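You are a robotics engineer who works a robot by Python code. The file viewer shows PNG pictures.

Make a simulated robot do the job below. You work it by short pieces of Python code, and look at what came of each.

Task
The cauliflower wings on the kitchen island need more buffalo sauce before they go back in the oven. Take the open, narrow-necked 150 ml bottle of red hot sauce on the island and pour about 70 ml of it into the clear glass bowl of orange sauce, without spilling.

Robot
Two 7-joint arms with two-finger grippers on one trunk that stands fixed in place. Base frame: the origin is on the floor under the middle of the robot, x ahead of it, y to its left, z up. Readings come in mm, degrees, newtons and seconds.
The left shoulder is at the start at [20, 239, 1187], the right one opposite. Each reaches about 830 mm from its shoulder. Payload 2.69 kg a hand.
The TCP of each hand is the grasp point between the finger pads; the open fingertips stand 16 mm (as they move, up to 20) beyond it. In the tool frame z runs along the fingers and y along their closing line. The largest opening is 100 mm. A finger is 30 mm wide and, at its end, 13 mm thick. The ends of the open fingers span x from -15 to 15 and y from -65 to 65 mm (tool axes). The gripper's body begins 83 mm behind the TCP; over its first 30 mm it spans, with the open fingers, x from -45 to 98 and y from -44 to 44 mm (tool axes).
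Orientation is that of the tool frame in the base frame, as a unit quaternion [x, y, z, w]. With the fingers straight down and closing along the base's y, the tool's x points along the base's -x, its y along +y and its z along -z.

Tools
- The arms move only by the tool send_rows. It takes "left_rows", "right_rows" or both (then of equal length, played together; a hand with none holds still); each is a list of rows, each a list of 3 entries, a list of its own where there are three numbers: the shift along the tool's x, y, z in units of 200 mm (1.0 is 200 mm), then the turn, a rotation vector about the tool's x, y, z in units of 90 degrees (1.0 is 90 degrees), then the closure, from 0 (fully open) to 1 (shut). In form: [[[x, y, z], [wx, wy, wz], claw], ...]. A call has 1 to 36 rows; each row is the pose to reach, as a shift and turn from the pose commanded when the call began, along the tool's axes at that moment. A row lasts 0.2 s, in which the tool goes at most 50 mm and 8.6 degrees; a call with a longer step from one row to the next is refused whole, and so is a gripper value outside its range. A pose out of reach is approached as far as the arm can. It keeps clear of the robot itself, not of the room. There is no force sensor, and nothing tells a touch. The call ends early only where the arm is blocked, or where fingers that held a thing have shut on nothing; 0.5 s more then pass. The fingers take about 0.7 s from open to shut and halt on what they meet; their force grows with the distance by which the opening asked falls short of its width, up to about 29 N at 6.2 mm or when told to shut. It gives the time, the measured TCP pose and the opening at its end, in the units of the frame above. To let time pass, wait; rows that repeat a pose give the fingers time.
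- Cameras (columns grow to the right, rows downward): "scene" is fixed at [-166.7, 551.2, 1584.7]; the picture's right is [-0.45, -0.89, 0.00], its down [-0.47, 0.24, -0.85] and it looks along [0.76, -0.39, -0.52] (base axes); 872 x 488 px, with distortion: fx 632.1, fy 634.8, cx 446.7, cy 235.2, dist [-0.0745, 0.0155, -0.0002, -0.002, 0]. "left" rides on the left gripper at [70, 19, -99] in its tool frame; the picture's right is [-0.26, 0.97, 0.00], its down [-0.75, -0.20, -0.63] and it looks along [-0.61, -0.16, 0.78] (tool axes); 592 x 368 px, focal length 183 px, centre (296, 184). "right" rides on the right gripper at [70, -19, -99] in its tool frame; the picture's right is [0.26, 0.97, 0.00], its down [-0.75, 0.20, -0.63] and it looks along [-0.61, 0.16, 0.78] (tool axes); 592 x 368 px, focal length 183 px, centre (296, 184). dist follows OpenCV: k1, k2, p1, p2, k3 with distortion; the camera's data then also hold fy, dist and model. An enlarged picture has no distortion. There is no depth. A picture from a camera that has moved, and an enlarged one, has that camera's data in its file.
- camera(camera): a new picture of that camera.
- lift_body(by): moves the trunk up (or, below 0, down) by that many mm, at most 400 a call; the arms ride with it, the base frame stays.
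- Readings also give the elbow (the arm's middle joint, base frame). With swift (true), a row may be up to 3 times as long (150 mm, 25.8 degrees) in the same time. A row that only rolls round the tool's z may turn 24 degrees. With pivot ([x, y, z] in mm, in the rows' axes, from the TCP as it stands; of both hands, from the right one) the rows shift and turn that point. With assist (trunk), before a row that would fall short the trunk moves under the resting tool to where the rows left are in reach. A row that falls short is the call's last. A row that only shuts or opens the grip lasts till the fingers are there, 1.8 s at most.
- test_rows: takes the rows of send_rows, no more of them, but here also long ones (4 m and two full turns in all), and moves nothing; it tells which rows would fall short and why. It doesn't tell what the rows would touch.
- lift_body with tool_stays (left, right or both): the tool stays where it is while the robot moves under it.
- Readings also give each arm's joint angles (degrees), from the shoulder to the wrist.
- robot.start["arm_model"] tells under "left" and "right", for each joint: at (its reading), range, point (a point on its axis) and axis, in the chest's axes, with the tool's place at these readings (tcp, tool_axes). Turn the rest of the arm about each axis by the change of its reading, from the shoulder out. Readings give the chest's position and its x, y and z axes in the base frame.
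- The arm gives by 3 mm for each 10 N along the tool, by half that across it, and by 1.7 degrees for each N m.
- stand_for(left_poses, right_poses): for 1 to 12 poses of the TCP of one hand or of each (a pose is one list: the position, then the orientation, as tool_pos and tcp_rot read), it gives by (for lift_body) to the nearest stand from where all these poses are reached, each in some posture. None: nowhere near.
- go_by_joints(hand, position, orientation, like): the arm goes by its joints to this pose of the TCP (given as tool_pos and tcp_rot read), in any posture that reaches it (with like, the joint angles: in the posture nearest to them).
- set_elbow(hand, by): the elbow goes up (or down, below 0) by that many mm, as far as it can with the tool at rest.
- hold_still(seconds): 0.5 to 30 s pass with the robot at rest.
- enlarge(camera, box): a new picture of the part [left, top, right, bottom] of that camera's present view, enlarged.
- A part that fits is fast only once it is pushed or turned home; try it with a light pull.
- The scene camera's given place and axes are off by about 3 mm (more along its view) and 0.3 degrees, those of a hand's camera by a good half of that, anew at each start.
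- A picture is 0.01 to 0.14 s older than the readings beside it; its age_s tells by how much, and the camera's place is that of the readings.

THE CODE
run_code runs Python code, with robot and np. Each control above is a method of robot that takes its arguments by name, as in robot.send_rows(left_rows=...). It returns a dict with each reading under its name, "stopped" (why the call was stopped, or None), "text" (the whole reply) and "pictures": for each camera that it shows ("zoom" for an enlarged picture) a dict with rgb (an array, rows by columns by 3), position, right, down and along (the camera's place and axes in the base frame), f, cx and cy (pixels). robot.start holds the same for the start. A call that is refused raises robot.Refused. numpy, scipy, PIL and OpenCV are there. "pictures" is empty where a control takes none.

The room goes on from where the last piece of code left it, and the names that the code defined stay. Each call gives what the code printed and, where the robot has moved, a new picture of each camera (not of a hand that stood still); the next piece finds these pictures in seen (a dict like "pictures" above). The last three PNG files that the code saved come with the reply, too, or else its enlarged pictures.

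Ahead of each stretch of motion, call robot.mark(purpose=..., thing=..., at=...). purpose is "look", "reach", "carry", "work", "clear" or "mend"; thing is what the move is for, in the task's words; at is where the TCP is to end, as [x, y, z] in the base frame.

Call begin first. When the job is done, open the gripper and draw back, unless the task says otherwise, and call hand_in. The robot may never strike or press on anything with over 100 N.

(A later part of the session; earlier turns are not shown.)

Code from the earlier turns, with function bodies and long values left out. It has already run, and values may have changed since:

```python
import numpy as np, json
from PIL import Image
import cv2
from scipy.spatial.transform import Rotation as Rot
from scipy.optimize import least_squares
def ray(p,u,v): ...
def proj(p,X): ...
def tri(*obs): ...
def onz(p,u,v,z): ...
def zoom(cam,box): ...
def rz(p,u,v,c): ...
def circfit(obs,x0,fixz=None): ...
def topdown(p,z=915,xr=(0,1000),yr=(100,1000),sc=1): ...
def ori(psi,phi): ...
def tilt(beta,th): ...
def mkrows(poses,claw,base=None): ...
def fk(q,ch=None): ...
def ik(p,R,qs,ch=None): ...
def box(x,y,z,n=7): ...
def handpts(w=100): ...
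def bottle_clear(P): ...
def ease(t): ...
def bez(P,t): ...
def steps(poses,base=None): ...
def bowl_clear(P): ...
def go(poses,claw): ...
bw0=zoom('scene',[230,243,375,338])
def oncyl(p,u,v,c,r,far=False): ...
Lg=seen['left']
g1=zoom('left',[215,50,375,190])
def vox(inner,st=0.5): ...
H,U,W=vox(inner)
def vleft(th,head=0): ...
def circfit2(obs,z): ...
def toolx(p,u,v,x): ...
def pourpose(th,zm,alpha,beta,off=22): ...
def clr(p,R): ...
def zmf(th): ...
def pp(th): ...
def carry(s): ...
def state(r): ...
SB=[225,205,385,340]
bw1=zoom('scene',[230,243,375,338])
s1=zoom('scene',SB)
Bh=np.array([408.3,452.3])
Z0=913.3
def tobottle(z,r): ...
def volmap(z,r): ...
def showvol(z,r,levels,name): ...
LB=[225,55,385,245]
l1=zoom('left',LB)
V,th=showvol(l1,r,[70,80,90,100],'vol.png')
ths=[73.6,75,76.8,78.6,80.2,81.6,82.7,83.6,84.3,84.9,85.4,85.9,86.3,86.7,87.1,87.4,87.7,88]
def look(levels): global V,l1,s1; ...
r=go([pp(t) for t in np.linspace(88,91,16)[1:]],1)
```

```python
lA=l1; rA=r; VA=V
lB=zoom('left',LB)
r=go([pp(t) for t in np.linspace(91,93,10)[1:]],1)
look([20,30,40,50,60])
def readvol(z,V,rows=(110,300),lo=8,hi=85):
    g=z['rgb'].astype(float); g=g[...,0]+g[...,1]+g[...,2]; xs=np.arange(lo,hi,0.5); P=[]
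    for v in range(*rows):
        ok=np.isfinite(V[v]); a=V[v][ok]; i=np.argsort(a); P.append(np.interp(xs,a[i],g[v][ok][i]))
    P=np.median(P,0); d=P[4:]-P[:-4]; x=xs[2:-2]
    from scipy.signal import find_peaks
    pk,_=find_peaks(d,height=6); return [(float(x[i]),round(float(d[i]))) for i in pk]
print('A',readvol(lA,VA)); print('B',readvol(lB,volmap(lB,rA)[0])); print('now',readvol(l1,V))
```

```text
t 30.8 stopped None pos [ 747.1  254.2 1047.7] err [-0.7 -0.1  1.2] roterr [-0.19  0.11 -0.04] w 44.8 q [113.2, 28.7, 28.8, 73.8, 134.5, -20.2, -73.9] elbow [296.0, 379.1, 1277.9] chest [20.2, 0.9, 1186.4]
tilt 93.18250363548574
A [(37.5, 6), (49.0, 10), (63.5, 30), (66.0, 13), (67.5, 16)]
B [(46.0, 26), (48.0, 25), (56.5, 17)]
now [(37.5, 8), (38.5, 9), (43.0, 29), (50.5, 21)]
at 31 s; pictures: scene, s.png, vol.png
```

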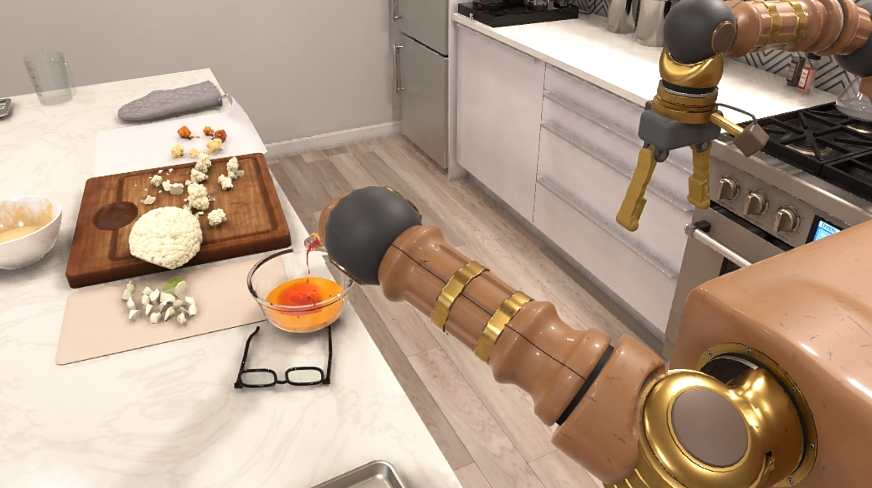

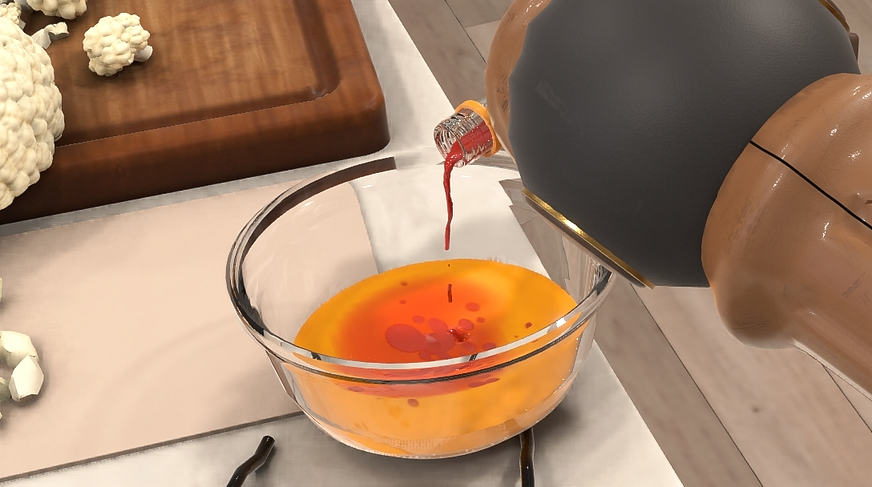

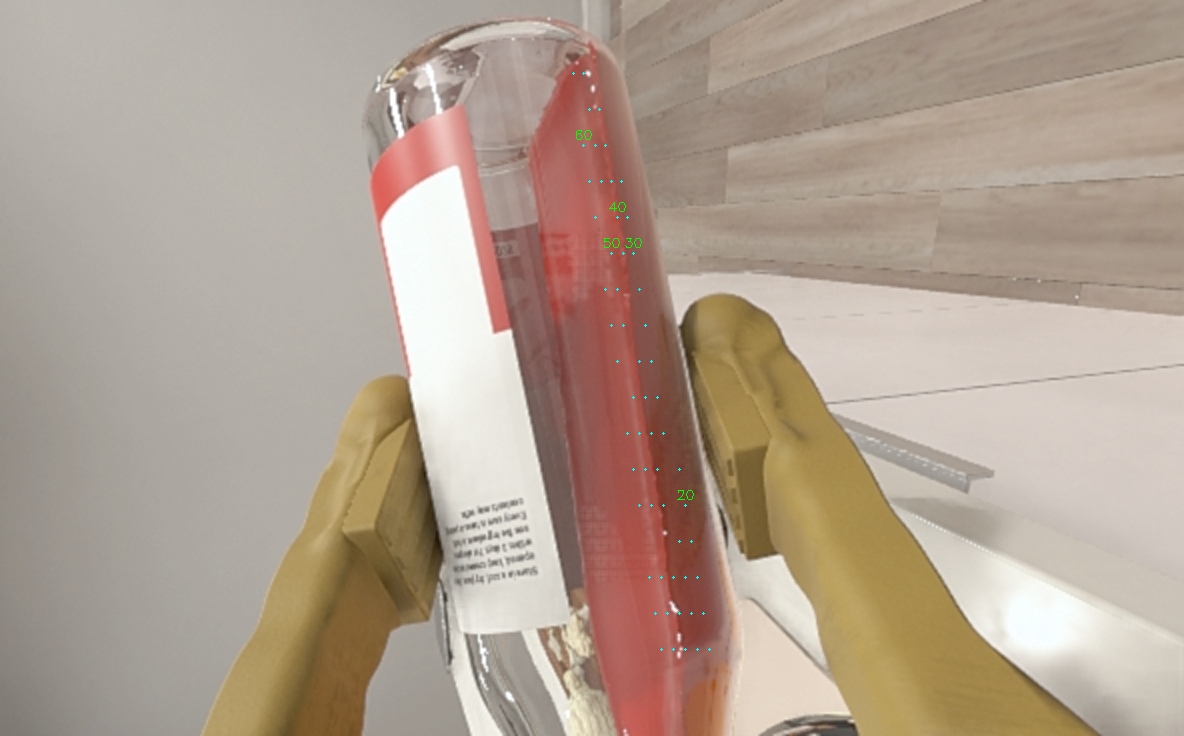

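```python
rC=r; lC=zoom('left',LB); BB=[230,243,375,338]; bC=zoom('scene',BB)
r=go([pp(t) for t in np.linspace(93,93.7,5)[1:]],1)
l1=zoom('left',LB); bD=zoom('scene',BB)
VC,_=showvol(lC,rC,[10,20,30,40],'volC.png'); V,th=showvol(l1,r,[10,20,30,40],'vol.png'); Image.fromarray(bD['rgb']).save('s.png')
print('C',readvol(lC,VC,(200,320),8,50),'now',readvol(l1,V,(200,320),8,50),th)
def faredge(z,us=range(275,560,5)):
    im=z['rgb'].astype(float); b=im[...,2]/np.maximum(im[...,0],1); out=[]
    for u in us:
        c=b[150:300,u-1:u+2].mean(1); k=np.argmax(c<0.4)
        if k<8: continue
        hi_=np.median(c[k-8:k-4]); lo_=np.median(c[k+3:k+7]); mid=(hi_+lo_)/2
        j=k-4+np.argmax(c[k-4:k+4]<mid); out.append((u,150+j-1+(c[j-1]-mid)/(c[j-1]-c[j])))
    return np.array(out)
e0=faredge(bw1)
for nm,z in (('0',bw0),('1',bw1),('C',bC),('D',bD)):
    e=faredge(z); print(nm,len(e),circfit2([(z,e)],939),(np.interp([290,350,400,470,540],*e.T)-np.interp([290,350,400,470,540],*e0.T)).round(1))
```

```text
t 35.8 stopped None pos [ 747.1  254.  1048. ] err [-0.7 -0.4  0.6] roterr [ 0.05  0.12 -0.35] w 44.8 q [112.9, 29.1, 29.6, 73.7, 133.4, -20.1, -73.6] elbow [295.3, 381.7, 1274.9] chest [20.2, 0.9, 1186.4]
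C [(30.0, 53), (39.0, 32)] now [(30.0, 57), (38.0, 25)] 93.44399156183357
0 57 (array([691.5, 382.6,  65.2]), np.float64(0.05)) [-0.3 -0.1 -0.1  0.   0. ]
1 57 (array([691.5, 382.6,  65.2]), np.float64(0.05)) [0. 0. 0. 0. 0.]
C 57 (array([698.7, 381.2,  66.5]), np.float64(0.34)) [-17.8 -15.5 -13.8 -14.9 -12.6]
D 57 (array([700.3, 381.3,  65.2]), np.float64(0.29)) [-17.7 -15.6 -15.6 -14.7 -12.3]
at 36 s; pictures: scene, volC.png, vol.png, s.png
```

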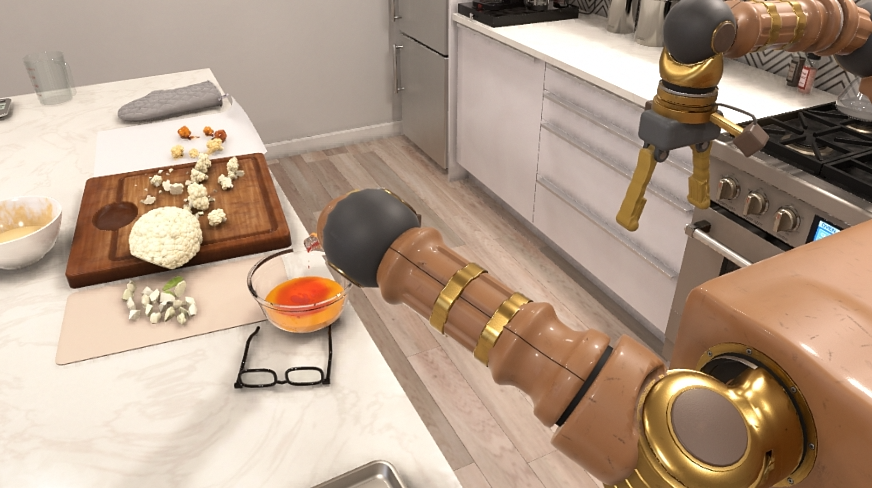

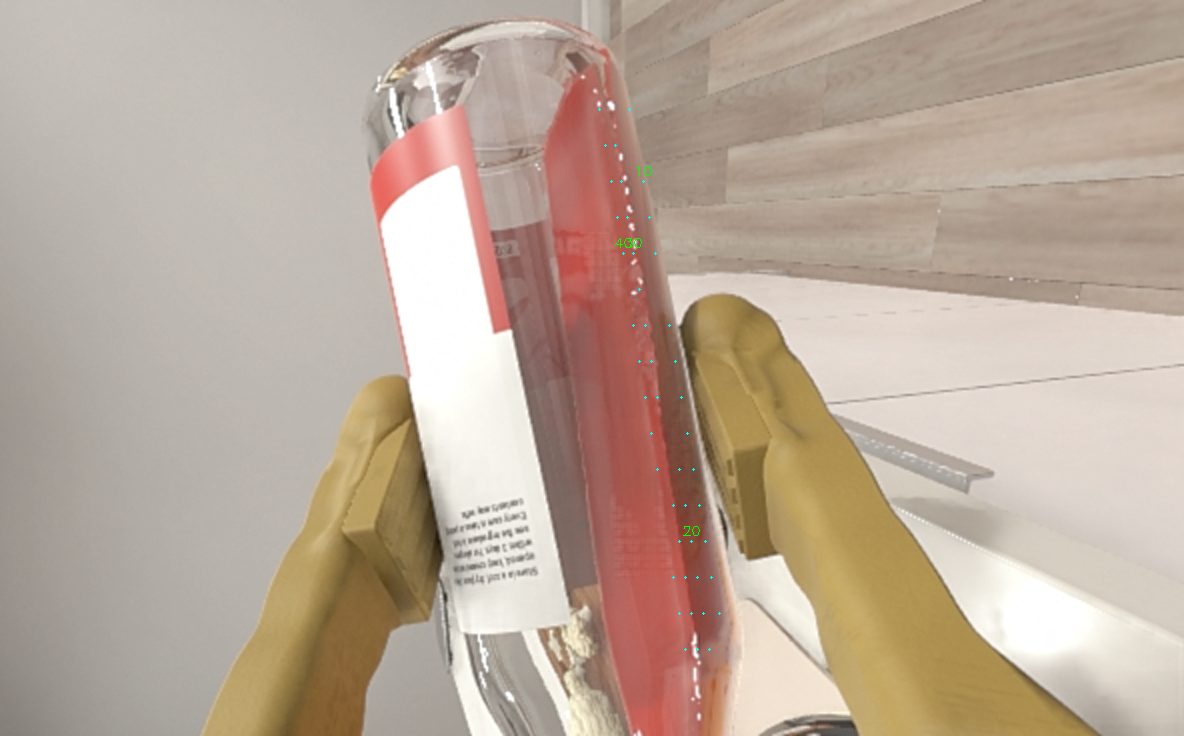

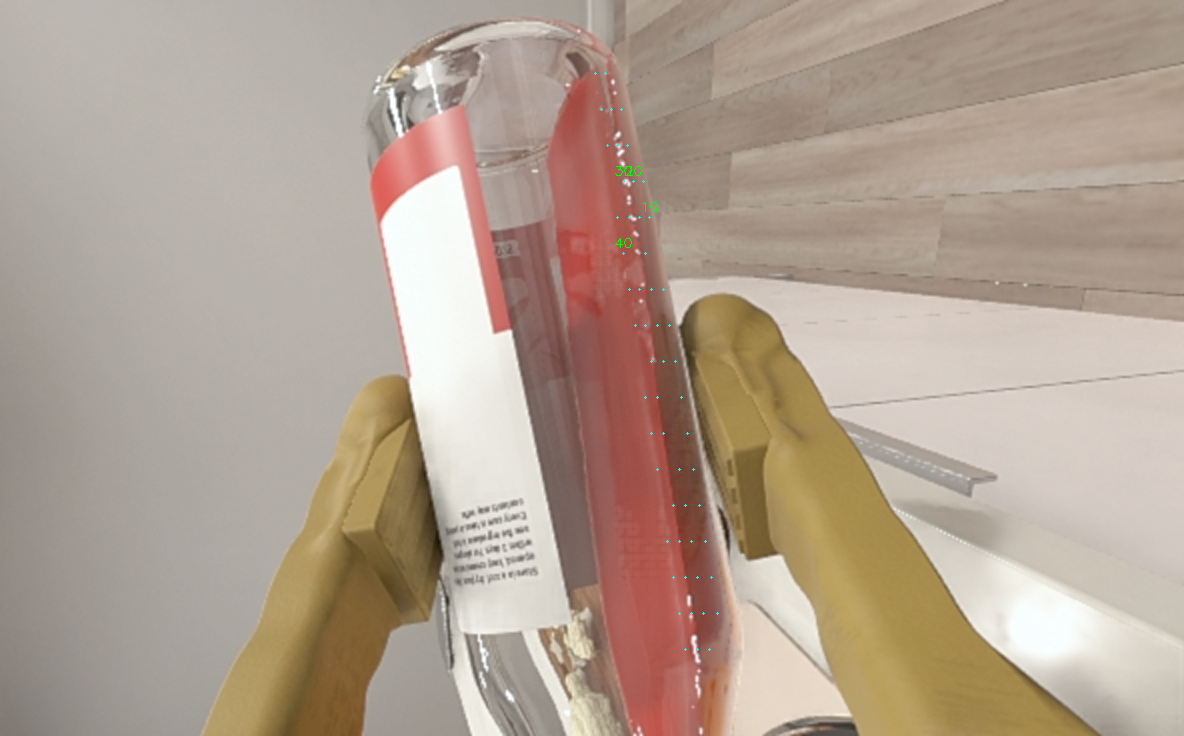

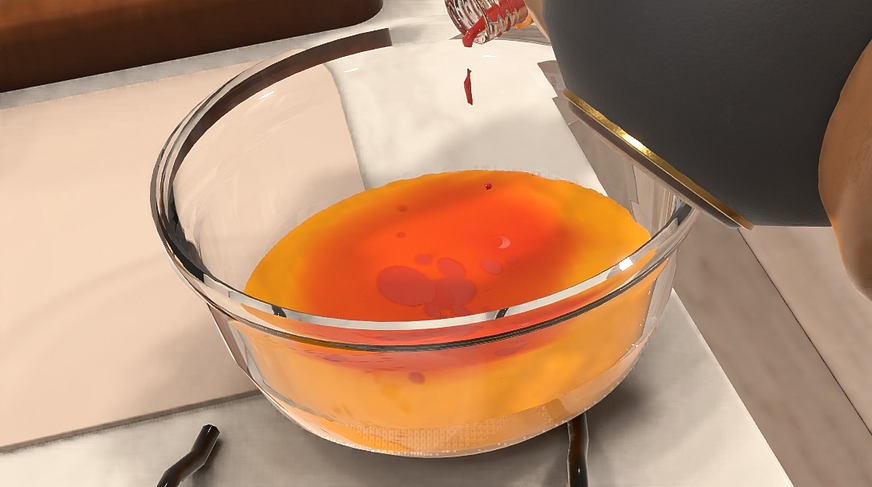

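```python
l1=zoom('left',LB); bE=zoom('scene',BB); lf=zoom('left',[330,170,592,368]); rr=zoom('right',[315,215,385,275])
V,th=volmap(l1,r); print(readvol(l1,V,(200,320),8,50))
def shift(a,b,box):
    x0,y0,x1,y1=box; A=cv2.cvtColor(a['rgb'],cv2.COLOR_RGB2GRAY).astype(np.float32);Bq=cv2.cvtColor(b['rgb'],cv2.COLOR_RGB2GRAY).astype(np.float32)
    m=cv2.matchTemplate(Bq[y0-8:y1+8,x0-8:x1+8],A[y0:y1,x0:x1],cv2.TM_CCOEFF_NORMED); m=cv2.resize(m,None,fx=10,fy=10,interpolation=cv2.INTER_CUBIC)
    j,i=np.unravel_index(m.argmax(),m.shape); return round((i+.5)/10-.5-8,1),round((j+.5)/10-.5-8,1),round(float(m.max()),2)
for nm,bx in dict(leftrim=(140,130,215,300),nearrim=(260,325,520,360),farrim=(290,20,400,70),bottom=(290,420,560,465),glasses=(160,420,225,475),board=(20,30,200,110)).items():
    print(nm,shift(bw1,bw0,bx),shift(bw1,bC,bx),shift(bw1,bE,bx))
e=faredge(bE); print(circfit2([(bE,e)],939),(np.interp([290,350,400,470,540],*e.T)-np.interp([290,350,400,470,540],*e0.T)).round(1))
Image.fromarray(bE['rgb']).save('s.png');Image.fromarray(lf['rgb']).save('lf.png');Image.fromarray(rr['rgb']).save('rr.png')
```

```text
[(23.5, 71), (35.0, 6), (39.0, 20)]
leftrim (np.float64(-0.1), np.float64(-0.1), 1.0) (np.float64(1.8), np.float64(-2.6), 0.98) (np.float64(2.3), np.float64(-3.4), 0.98)
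nearrim (np.float64(-0.1), np.float64(-0.1), 0.99) (np.float64(4.4), np.float64(-1.0), 0.8) (np.float64(5.6), np.float64(-1.5), 0.79)
farrim (np.float64(0.2), np.float64(-0.1), 1.0) (np.float64(-0.7), np.float64(-0.8), 0.98) (np.float64(-1.5), np.float64(-0.8), 0.97)
bottom (np.float64(-0.1), np.float64(-0.1), 0.99) (np.float64(1.6), np.float64(-1.2), 0.98) (np.float64(2.3), np.float64(-1.5), 0.98)
glasses (np.float64(0.1), np.float64(-0.1), 0.99) (np.float64(1.4), np.float64(-0.3), 0.99) (np.float64(1.8), np.float64(-0.3), 0.99)
board (np.float64(-0.2), np.float64(0.1), 1.0) (np.float64(-0.4), np.float64(0.1), 1.0) (np.float64(-0.4), np.float64(0.1), 1.0)
(array([698.1, 380.7,  67.6]), np.float64(0.19)) [-17.9 -15.8 -15.9 -15.2 -15.5]
at 40 s; pictures: s.png, lf.png, rr.png
```

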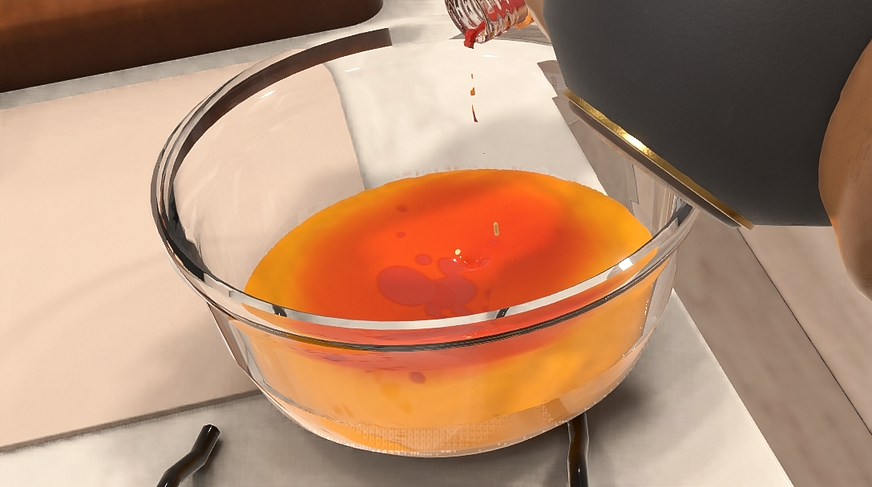

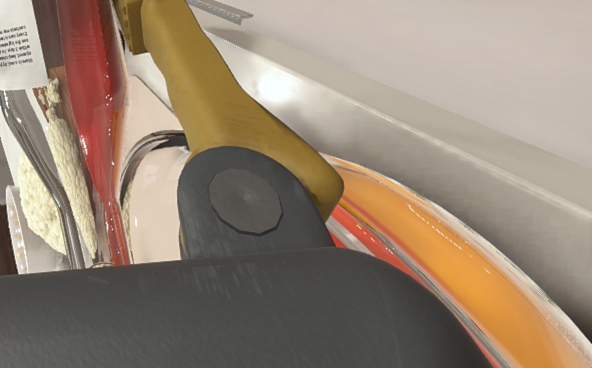

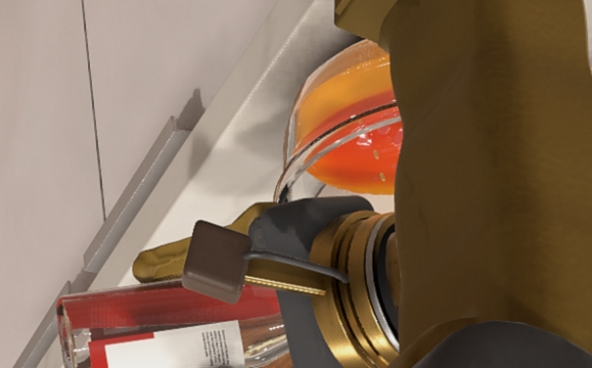

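```python
lF=zoom('left',LB); rF=r
ths=[93.7+(73-93.7)*ease(i/9) for i in range(1,10)]
r=go([pp(t) for t in ths],1)
print('before',readvol(lF,volmap(lF,rF)[0],(200,320),8,50))
look([10,20,30,40])
```

```text
t 44.3 stopped None pos [ 745.2  257.3 1036.4] err [-0.7 -1.1  1.2] roterr [-0.28  0.32 -0.18] w 44.8 q [119.8, 16.2, 13.1, 72.3, 139.5, -10.1, -74.1] elbow [302.3, 319.6, 1318.3] chest [20.2, 0.8, 1186.4]
before [(23.0, 57), (37.5, 17)]
tilt 72.85431827008615
at 44 s; pictures: scene, left, s.png, vol.png
```

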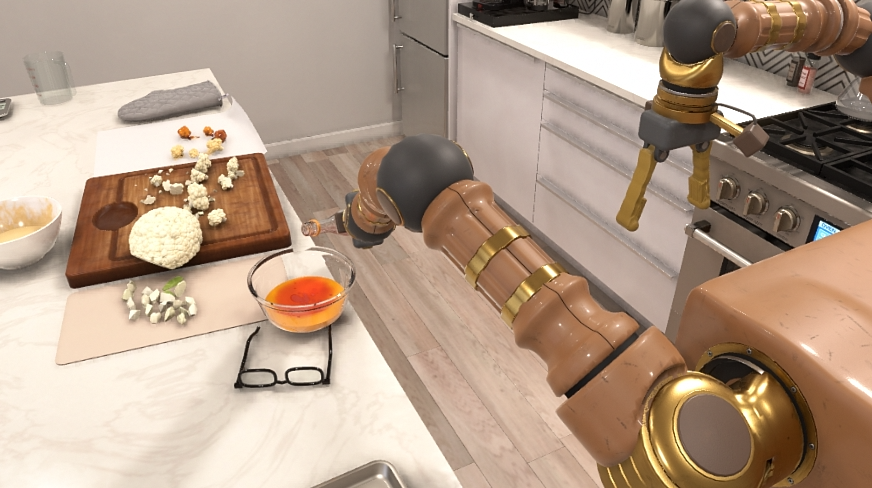

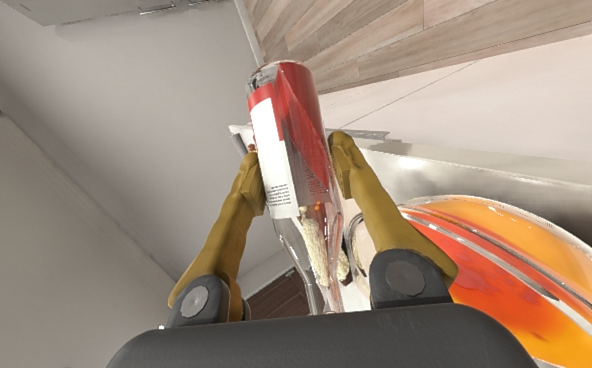

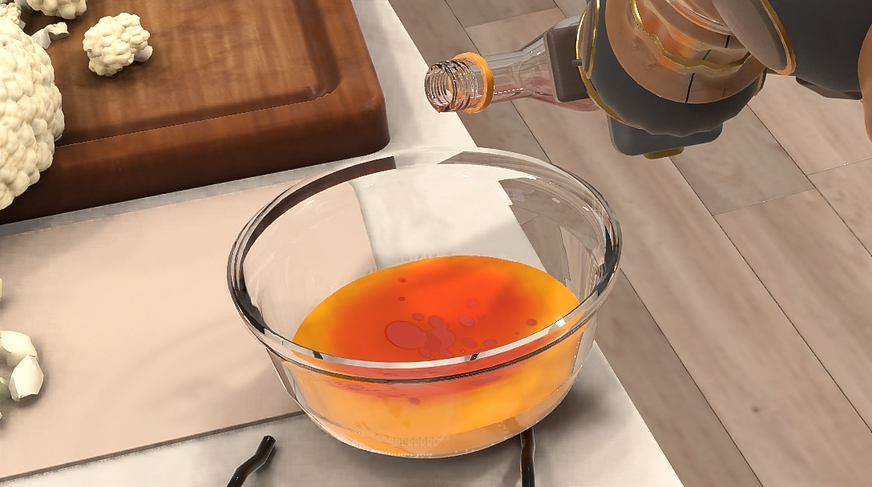

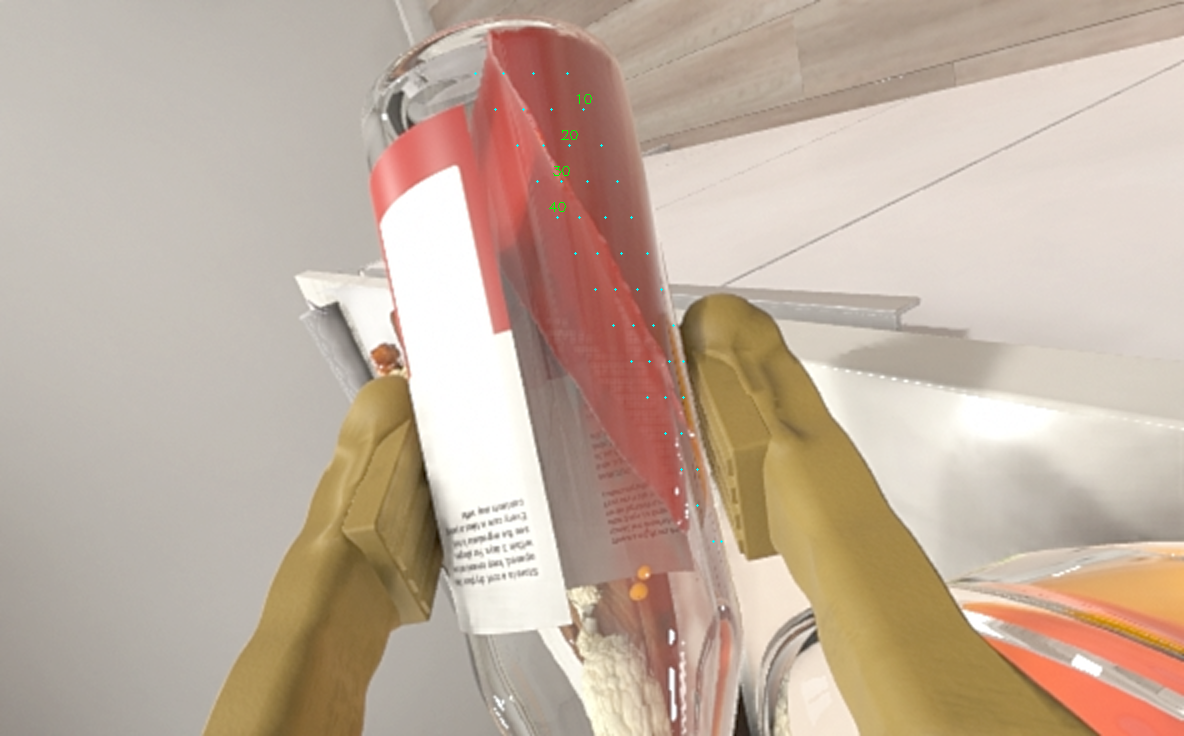

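```python
l1=zoom('left',LB); bG=zoom('scene',BB)
V,th=showvol(l1,r,[15,20,25,30],'vol.png'); print(readvol(l1,V,(40,170),8,50))
for nm,bx in dict(leftrim=(140,130,215,300),rightrim=(650,60,715,220),nearrim=(330,325,470,360),farrim=(290,20,400,70),bottom=(290,420,560,465),glasses=(160,420,225,475),board=(20,30,200,110)).items():
    print(nm,shift(bw1,bG,bx))
e=faredge(bG); print(circfit2([(bG,e)],939),(np.interp([290,350,400,470,540],*e.T)-np.interp([290,350,400,470,540],*e0.T)).round(1))
Image.fromarray(np.vstack([bw1['rgb'],bG['rgb']])).save('s.png')
```

```text
[(26.5, 55)]
leftrim (np.float64(2.9), np.float64(-4.2), 0.98)
rightrim (np.float64(2.8), np.float64(0.8), 0.92)
nearrim (np.float64(6.6), np.float64(-2.0), 0.8)
farrim (np.float64(-0.3), np.float64(-1.5), 0.97)
bottom (np.float64(2.7), np.float64(-2.0), 0.98)
glasses (np.float64(2.2), np.float64(-0.4), 1.0)
board (np.float64(-0.5), np.float64(0.1), 1.0)
(array([697.7, 380.6,  67.9]), np.float64(0.29)) [-17.9 -16.3 -14.3 -15.6 -15.5]
at 45 s; pictures: vol.png, s.png
```

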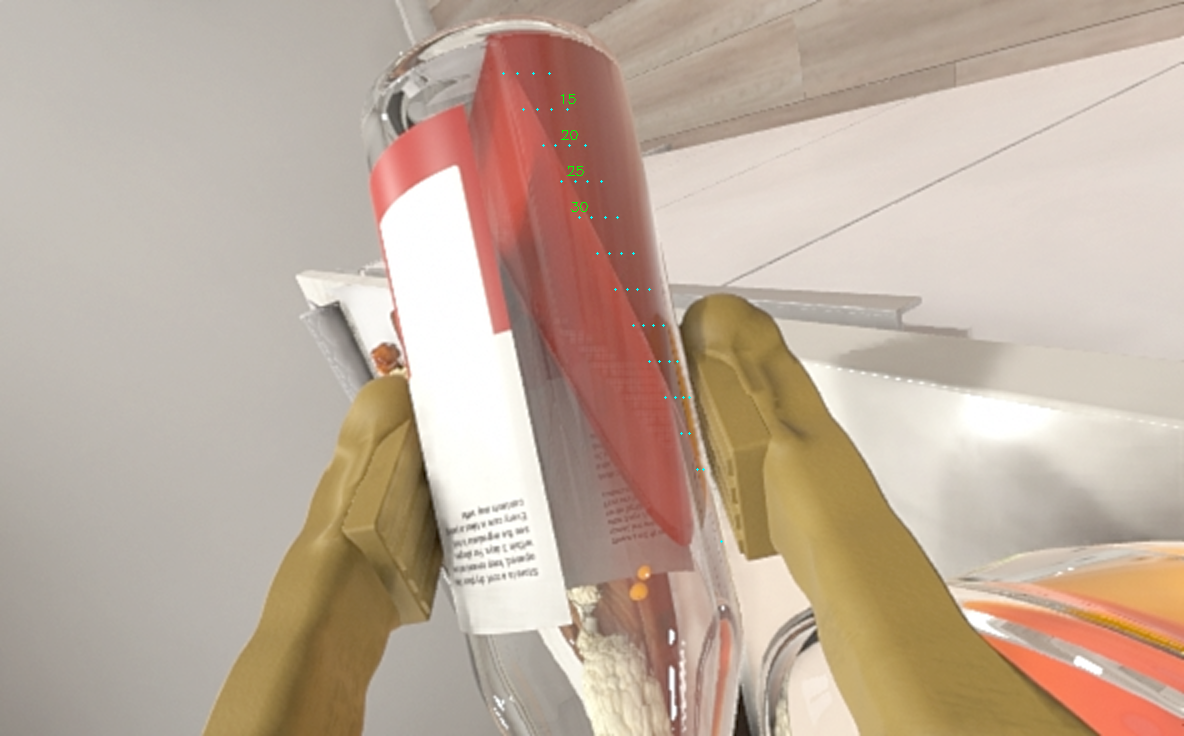

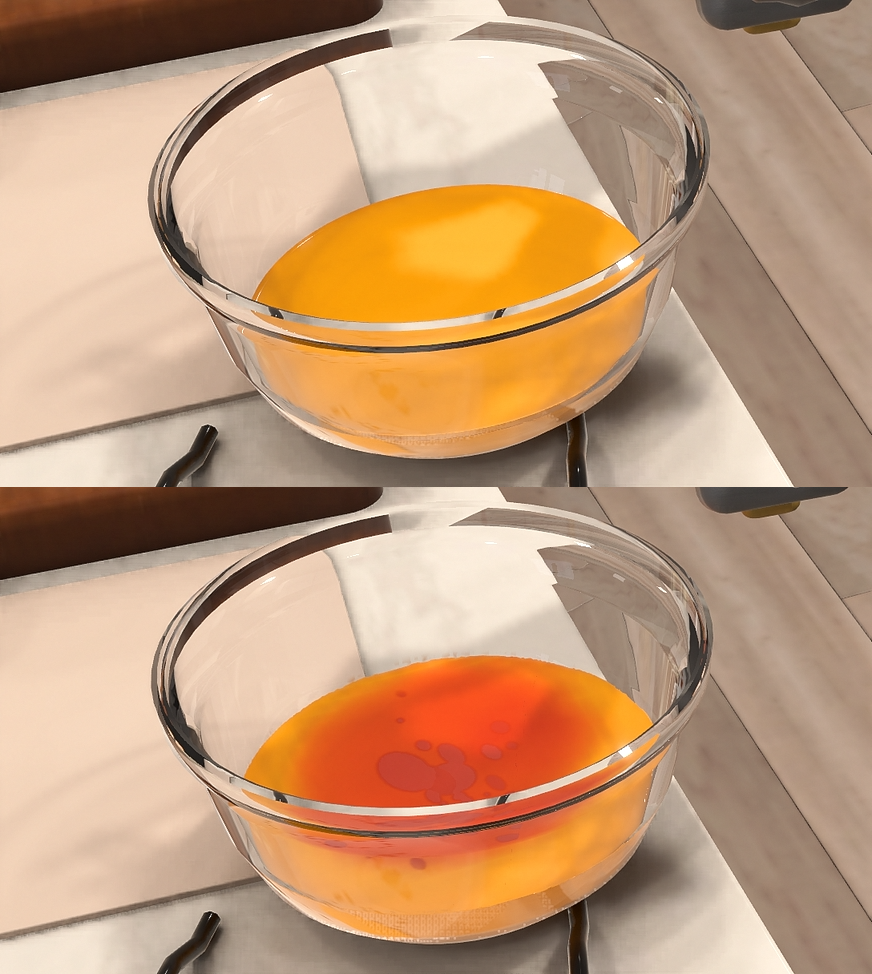

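```python
import time; time.sleep(3.5)
bH=zoom('scene',BB); l1=zoom('left',LB); V,th=volmap(l1,r); print(readvol(l1,V,(40,170),8,50))
lA0=robot.enlarge(camera='left',box=[385,185,592,368])['pictures']['zoom']
for nm,bx in dict(leftrim=(140,130,215,300),rightrim=(650,60,715,220),farrim=(290,20,400,70),bottom=(290,420,560,465)).items(): print(nm,shift(bw1,bH,bx))
e=faredge(bH); print(circfit2([(bH,e)],939),(np.interp([290,350,400,470,540],*e.T)-np.interp([290,350,400,470,540],*e0.T)).round(1))
for dc in ([0,0],[0.7,-1.1]):
  for slope in (0.35,0.45):
    c=np.array([691.5,382.6])+dc
    s=least_squares(lambda q:[np.hypot(*(onz(bH,u,v,939+q[0])[:2]-c))-65.2-slope*q[0] for u,v in e],[4.]);dz=s.x[0]
    print(dc,slope,round(dz,2),round(np.pi*(65.2+slope*dz/2)**2*dz/1000,1),np.std(s.fun).round(2))
Image.fromarray(bH['rgb']).save('s.png');Image.fromarray(lA0['rgb']).save('lf.png')
```

```text
[(26.5, 50)]
leftrim (np.float64(2.9), np.float64(-4.2), 0.98)
rightrim (np.float64(2.8), np.float64(0.8), 0.92)
farrim (np.float64(-0.3), np.float64(-1.5), 0.97)
bottom (np.float64(2.7), np.float64(-2.0), 0.98)
(array([697.7, 380.6,  67.9]), np.float64(0.29)) [-17.9 -16.3 -14.3 -15.7 -15.5]
[0, 0] 0.35 5.02 68.9 0.41
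[0, 0] 0.45 4.74 65.4 0.42
[0.7, -1.1] 0.35 4.58 62.7 0.32
[0.7, -1.1] 0.45 4.33 59.5 0.31
at 45 s; pictures: s.png, lf.png
```

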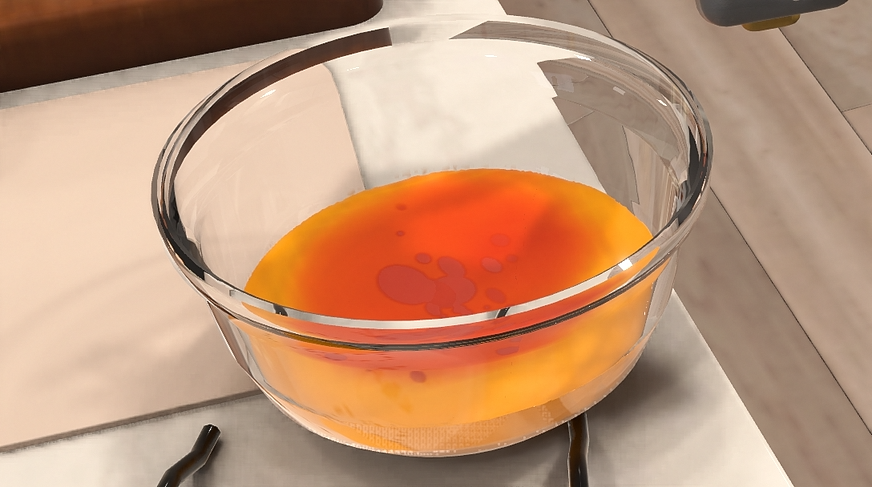

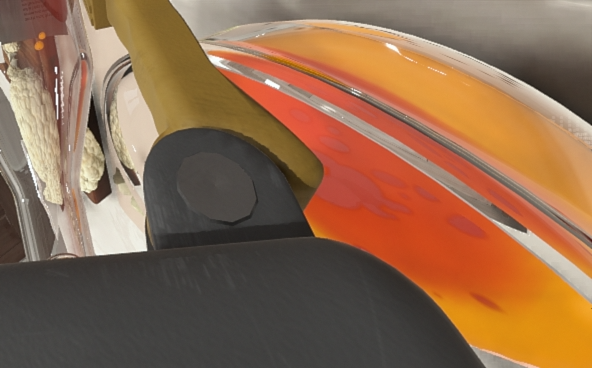

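```python
def zmf(th): return float(np.interp(th,[50,60,70,76,80,86,94,100],[1128,1102,1076,1061,1055,1048,1043,1043]))
robot.mark(purpose='work',thing='pour the last few ml of red hot sauce into the glass bowl, up to about 70 ml',at=pp(94.7)[0].tolist())
ths=[73+(94.7-73)*ease(i/12) for i in range(1,13)]
r=go([pp(t) for t in ths],1)
look([10,15,20,25]); print(readvol(l1,V,(230,325),8,40))
```

```text
t 48.2 stopped None pos [ 747.   254.1 1054.8] err [-0.7 -0.5  0.5] roterr [ 0.01  0.31 -0.26] w 44.8 q [113.1, 29.9, 30.7, 74.0, 133.7, -19.9, -73.9] elbow [290.3, 385.2, 1275.9] chest [20.2, 0.9, 1186.9]
tilt 94.70774083283388
[(23.5, 51), (37.0, 17)]
at 48 s; pictures: scene, left, s.png, vol.png
```

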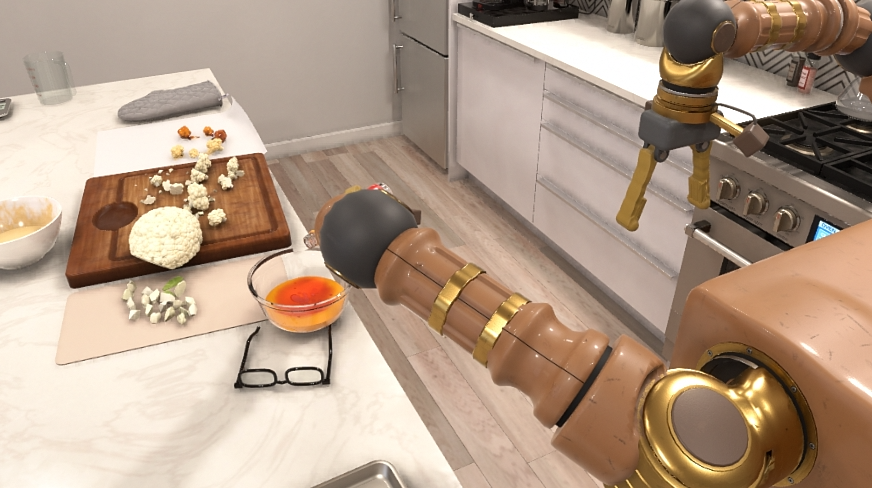

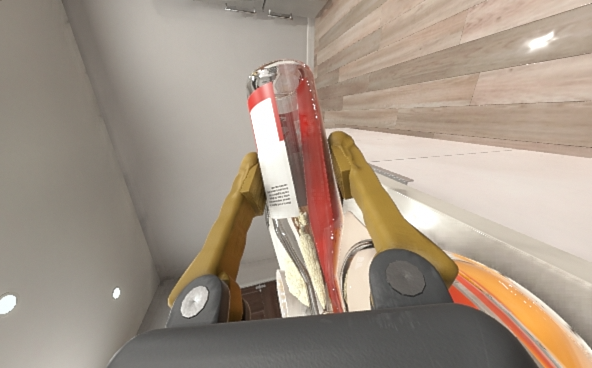

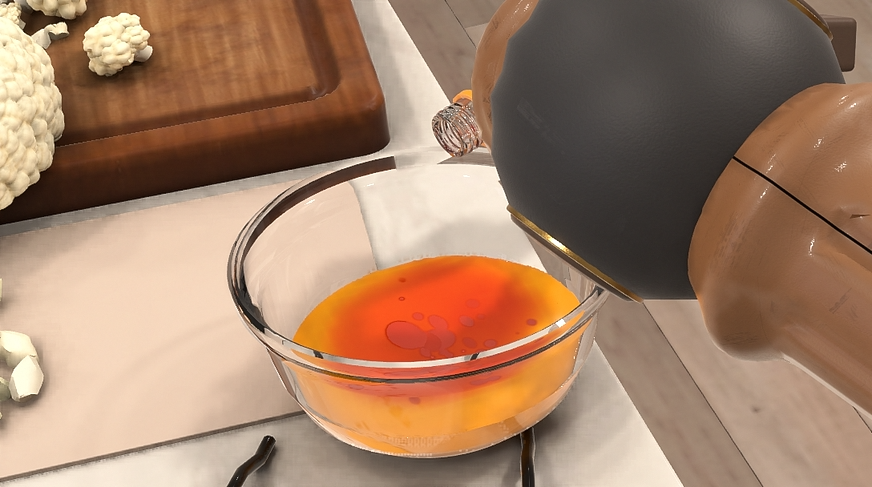

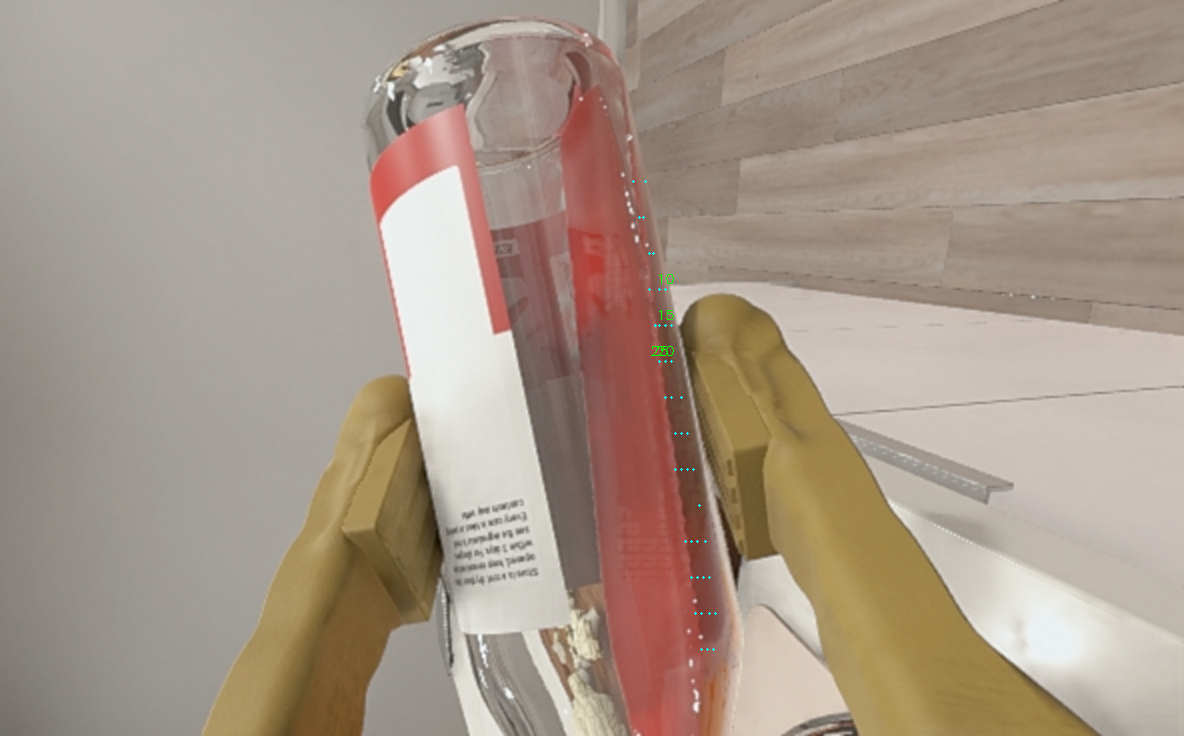

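```python
look([10,15,20,25]); print(readvol(l1,V,(230,325),8,40))
def bowlvol(z):
    e=faredge(z,range(275,520,5)); c=np.array([691.5,382.6])+[0.7,-1.1]; slope=0.35
    dz=least_squares(lambda q:[np.hypot(*(onz(z,u,v,939+q[0])[:2]-c))-65.2-slope*q[0] for u,v in e],[4.],loss='soft_l1',f_scale=0.3).x[0]
    return round(np.pi*(65.2+slope*dz/2)**2*dz/1000,1)
bI=zoom('scene',BB); print(bowlvol(bH),bowlvol(bI),shift(bw1,bI,(140,130,215,300)))
```

```text
tilt 94.6905247690122
[(18.5, 49), (32.5, 19)]
63.4 69.5 (np.float64(6.6), np.float64(-8.4), 0.91)
at 53 s; pictures: s.png, vol.png
```

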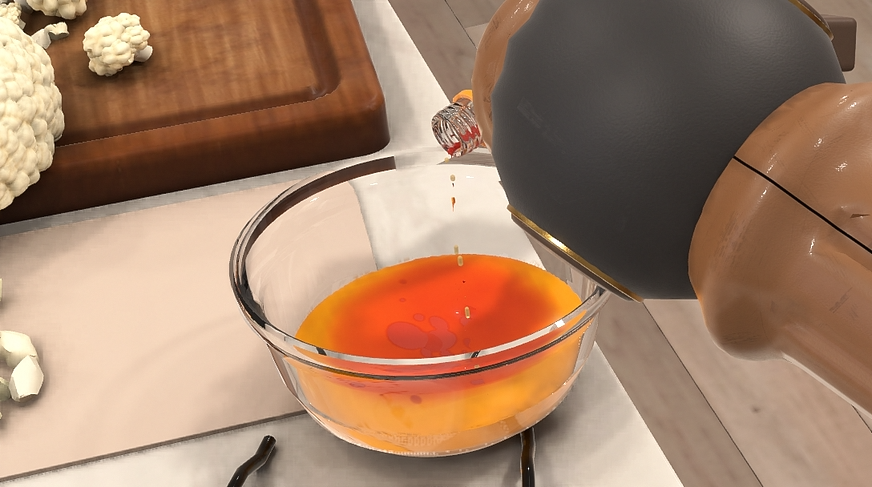

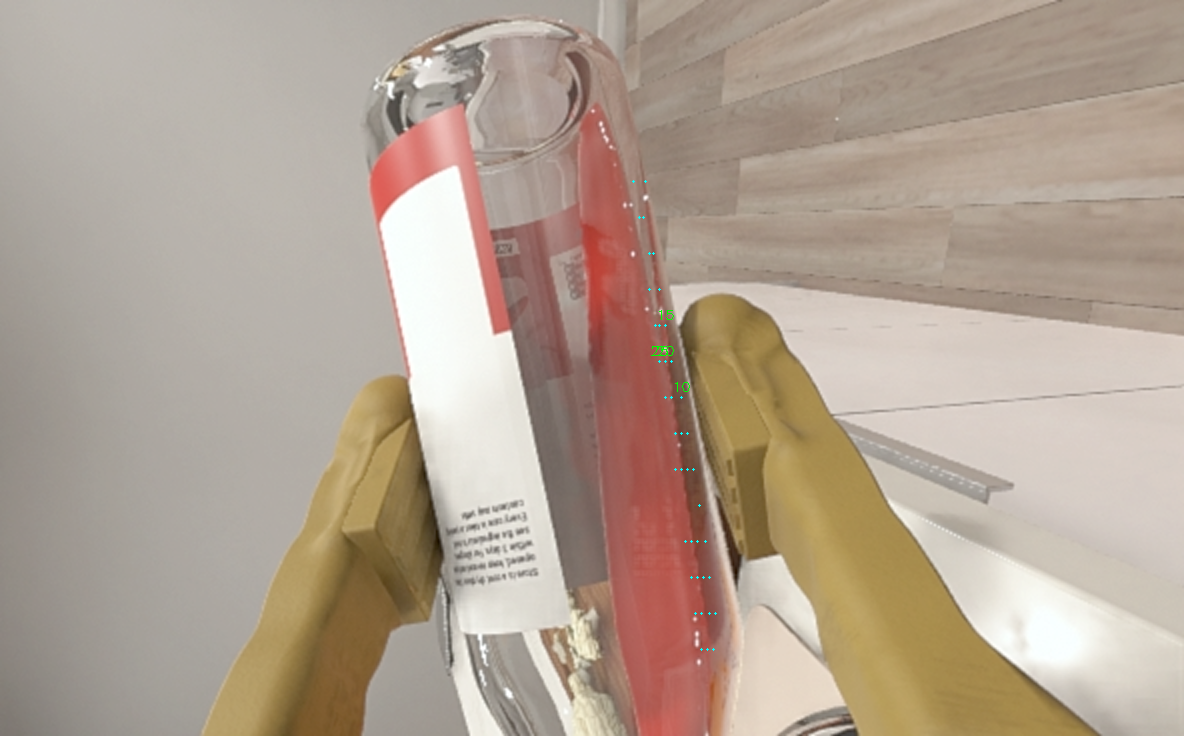

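```python
lF=zoom('left',LB); rF=r
ths=[94.7+(73-94.7)*ease(i/9) for i in range(1,10)]
r=go([pp(t) for t in ths],1)
print('before',readvol(lF,volmap(lF,rF)[0],(230,325),8,40))
look([15,20,25,30]); print(readvol(l1,V,(40,170),8,50))
bJ=zoom('scene',BB); Image.fromarray(np.vstack([bw1['rgb'],bJ['rgb']])).save('s.png')
```

```text
t 57.5 stopped None pos [ 745.3  258.9 1035.2] err [-0.6  0.5  0. ] roterr [-0.05  0.45 -0.06] w 44.8 q [119.9, 16.0, 12.8, 72.4, 140.4, -10.2, -74.5] elbow [303.7, 320.6, 1315.9] chest [20.2, 0.8, 1186.9]
before [(18.0, 38), (29.5, 23)]
tilt 72.80651931750312
[(16.5, 43)]
at 58 s; pictures: scene, left, vol.png, s.png
```

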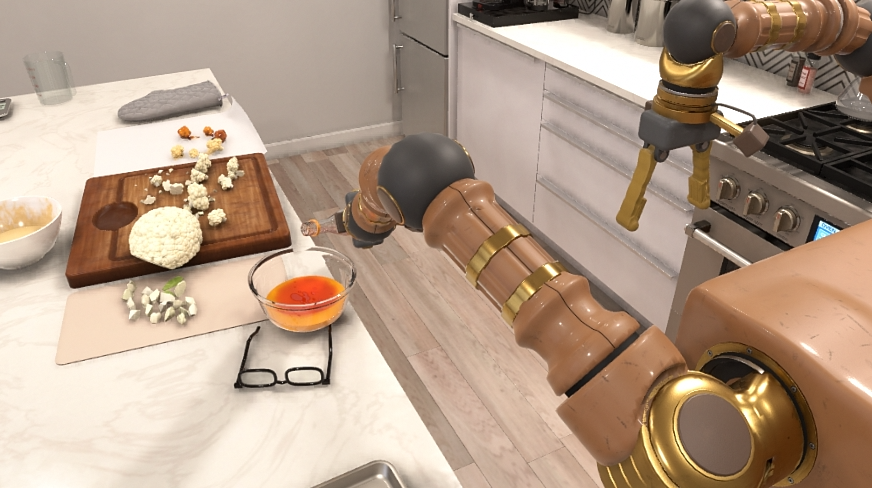

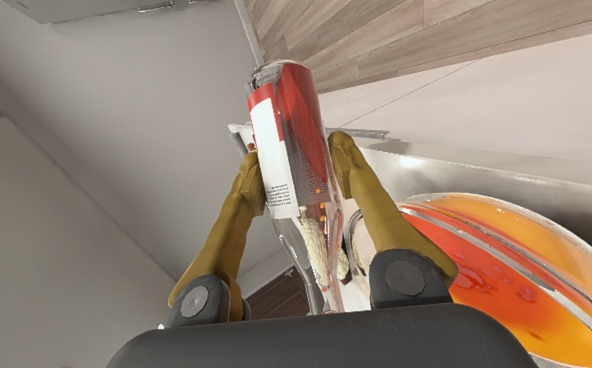

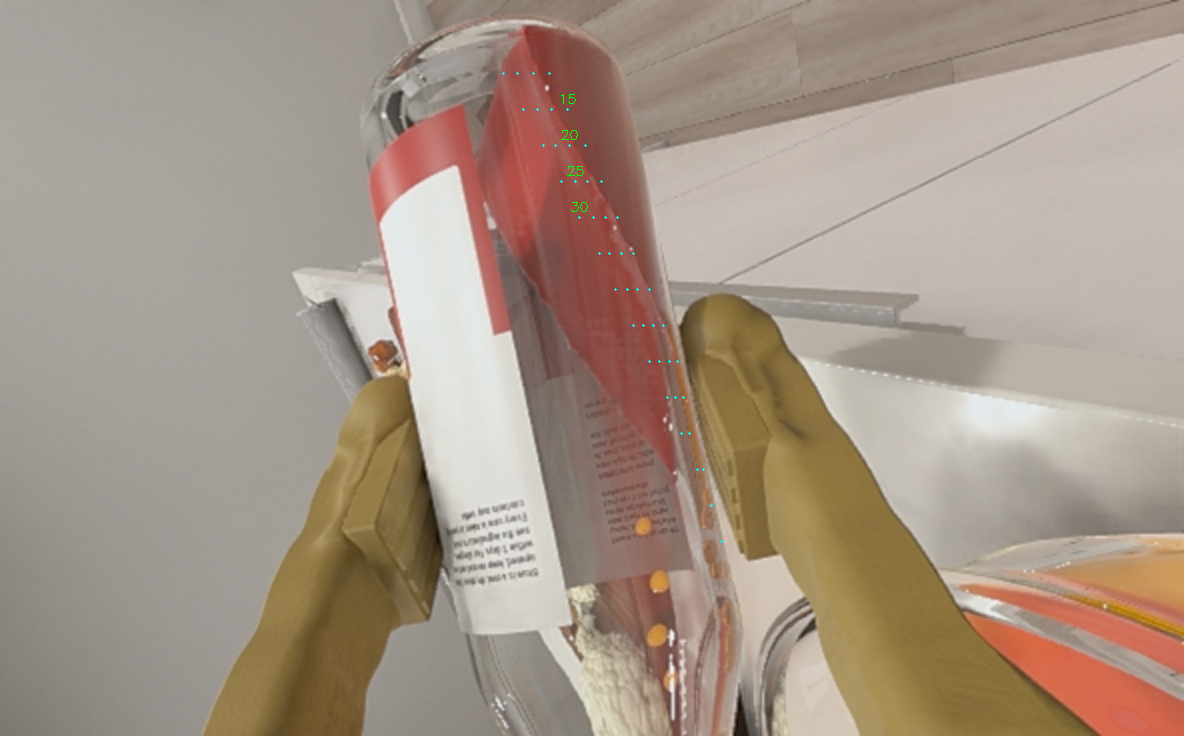

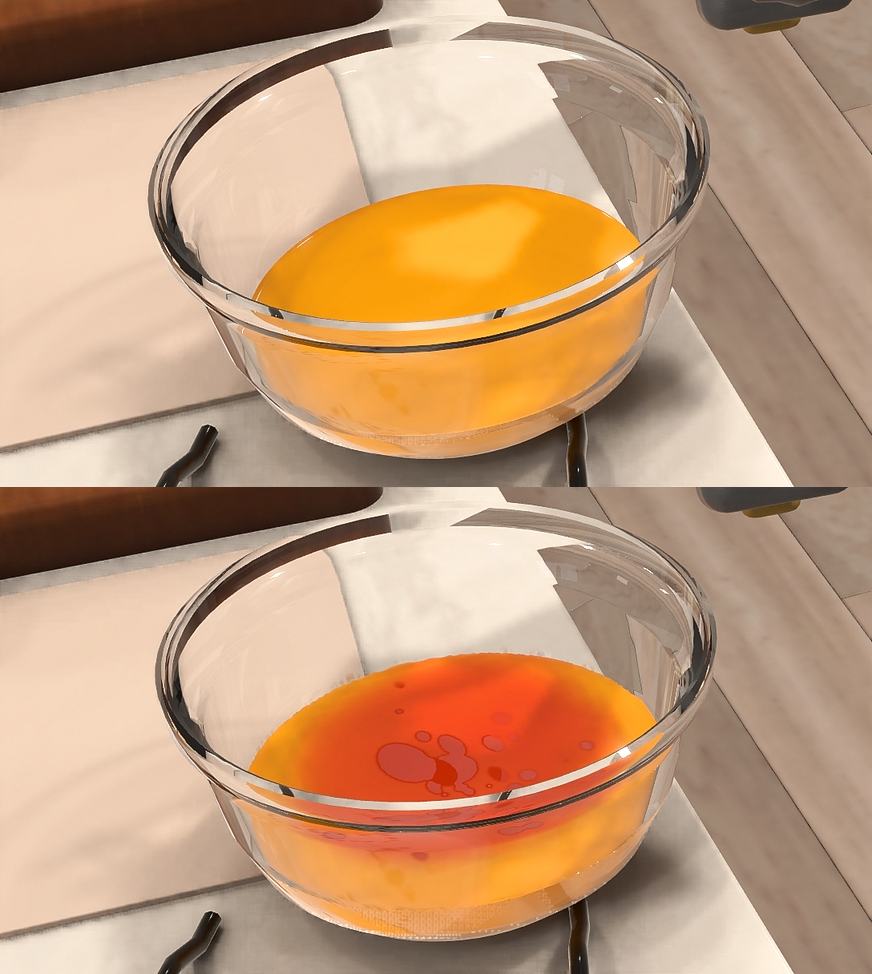

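```python
l1=zoom('left',LB); print('settled',readvol(l1,volmap(l1,r)[0],(40,170),8,50))
N=28
back=[carry(1-ease(i/N))[:2] for i in range(1,N+1)]
back=[(p-np.array([0,0,0.8])*(i+1)/N,R) for i,(p,R) in enumerate(back)]
print(steps(back))
robot.mark(purpose='carry',thing='bottle of red hot sauce, back to its place on the island',at=back[-1][0].tolist())
r=go(back,1)
g4=zoom('left',[215,50,375,190]); Image.fromarray(np.vstack([g1['rgb'],g4['rgb']])).save('s.png')
```

```text
settled [(19.0, 55), (48.0, 13)]
(np.float64(29.6), np.float64(7.7))
t 64.2 stopped None pos [410.7 449.9 979.1] err [-0.3 -0.1  2.9] roterr [-0.08 -0.31  0.26] w 44.8 q [127.8, 4.6, -44.9, 133.2, 135.0, -68.8, -149.2] elbow [286.5, 285.4, 1367.9] chest [19.3, -1.3, 1186.3]
at 64 s; pictures: scene, left, s.png
```

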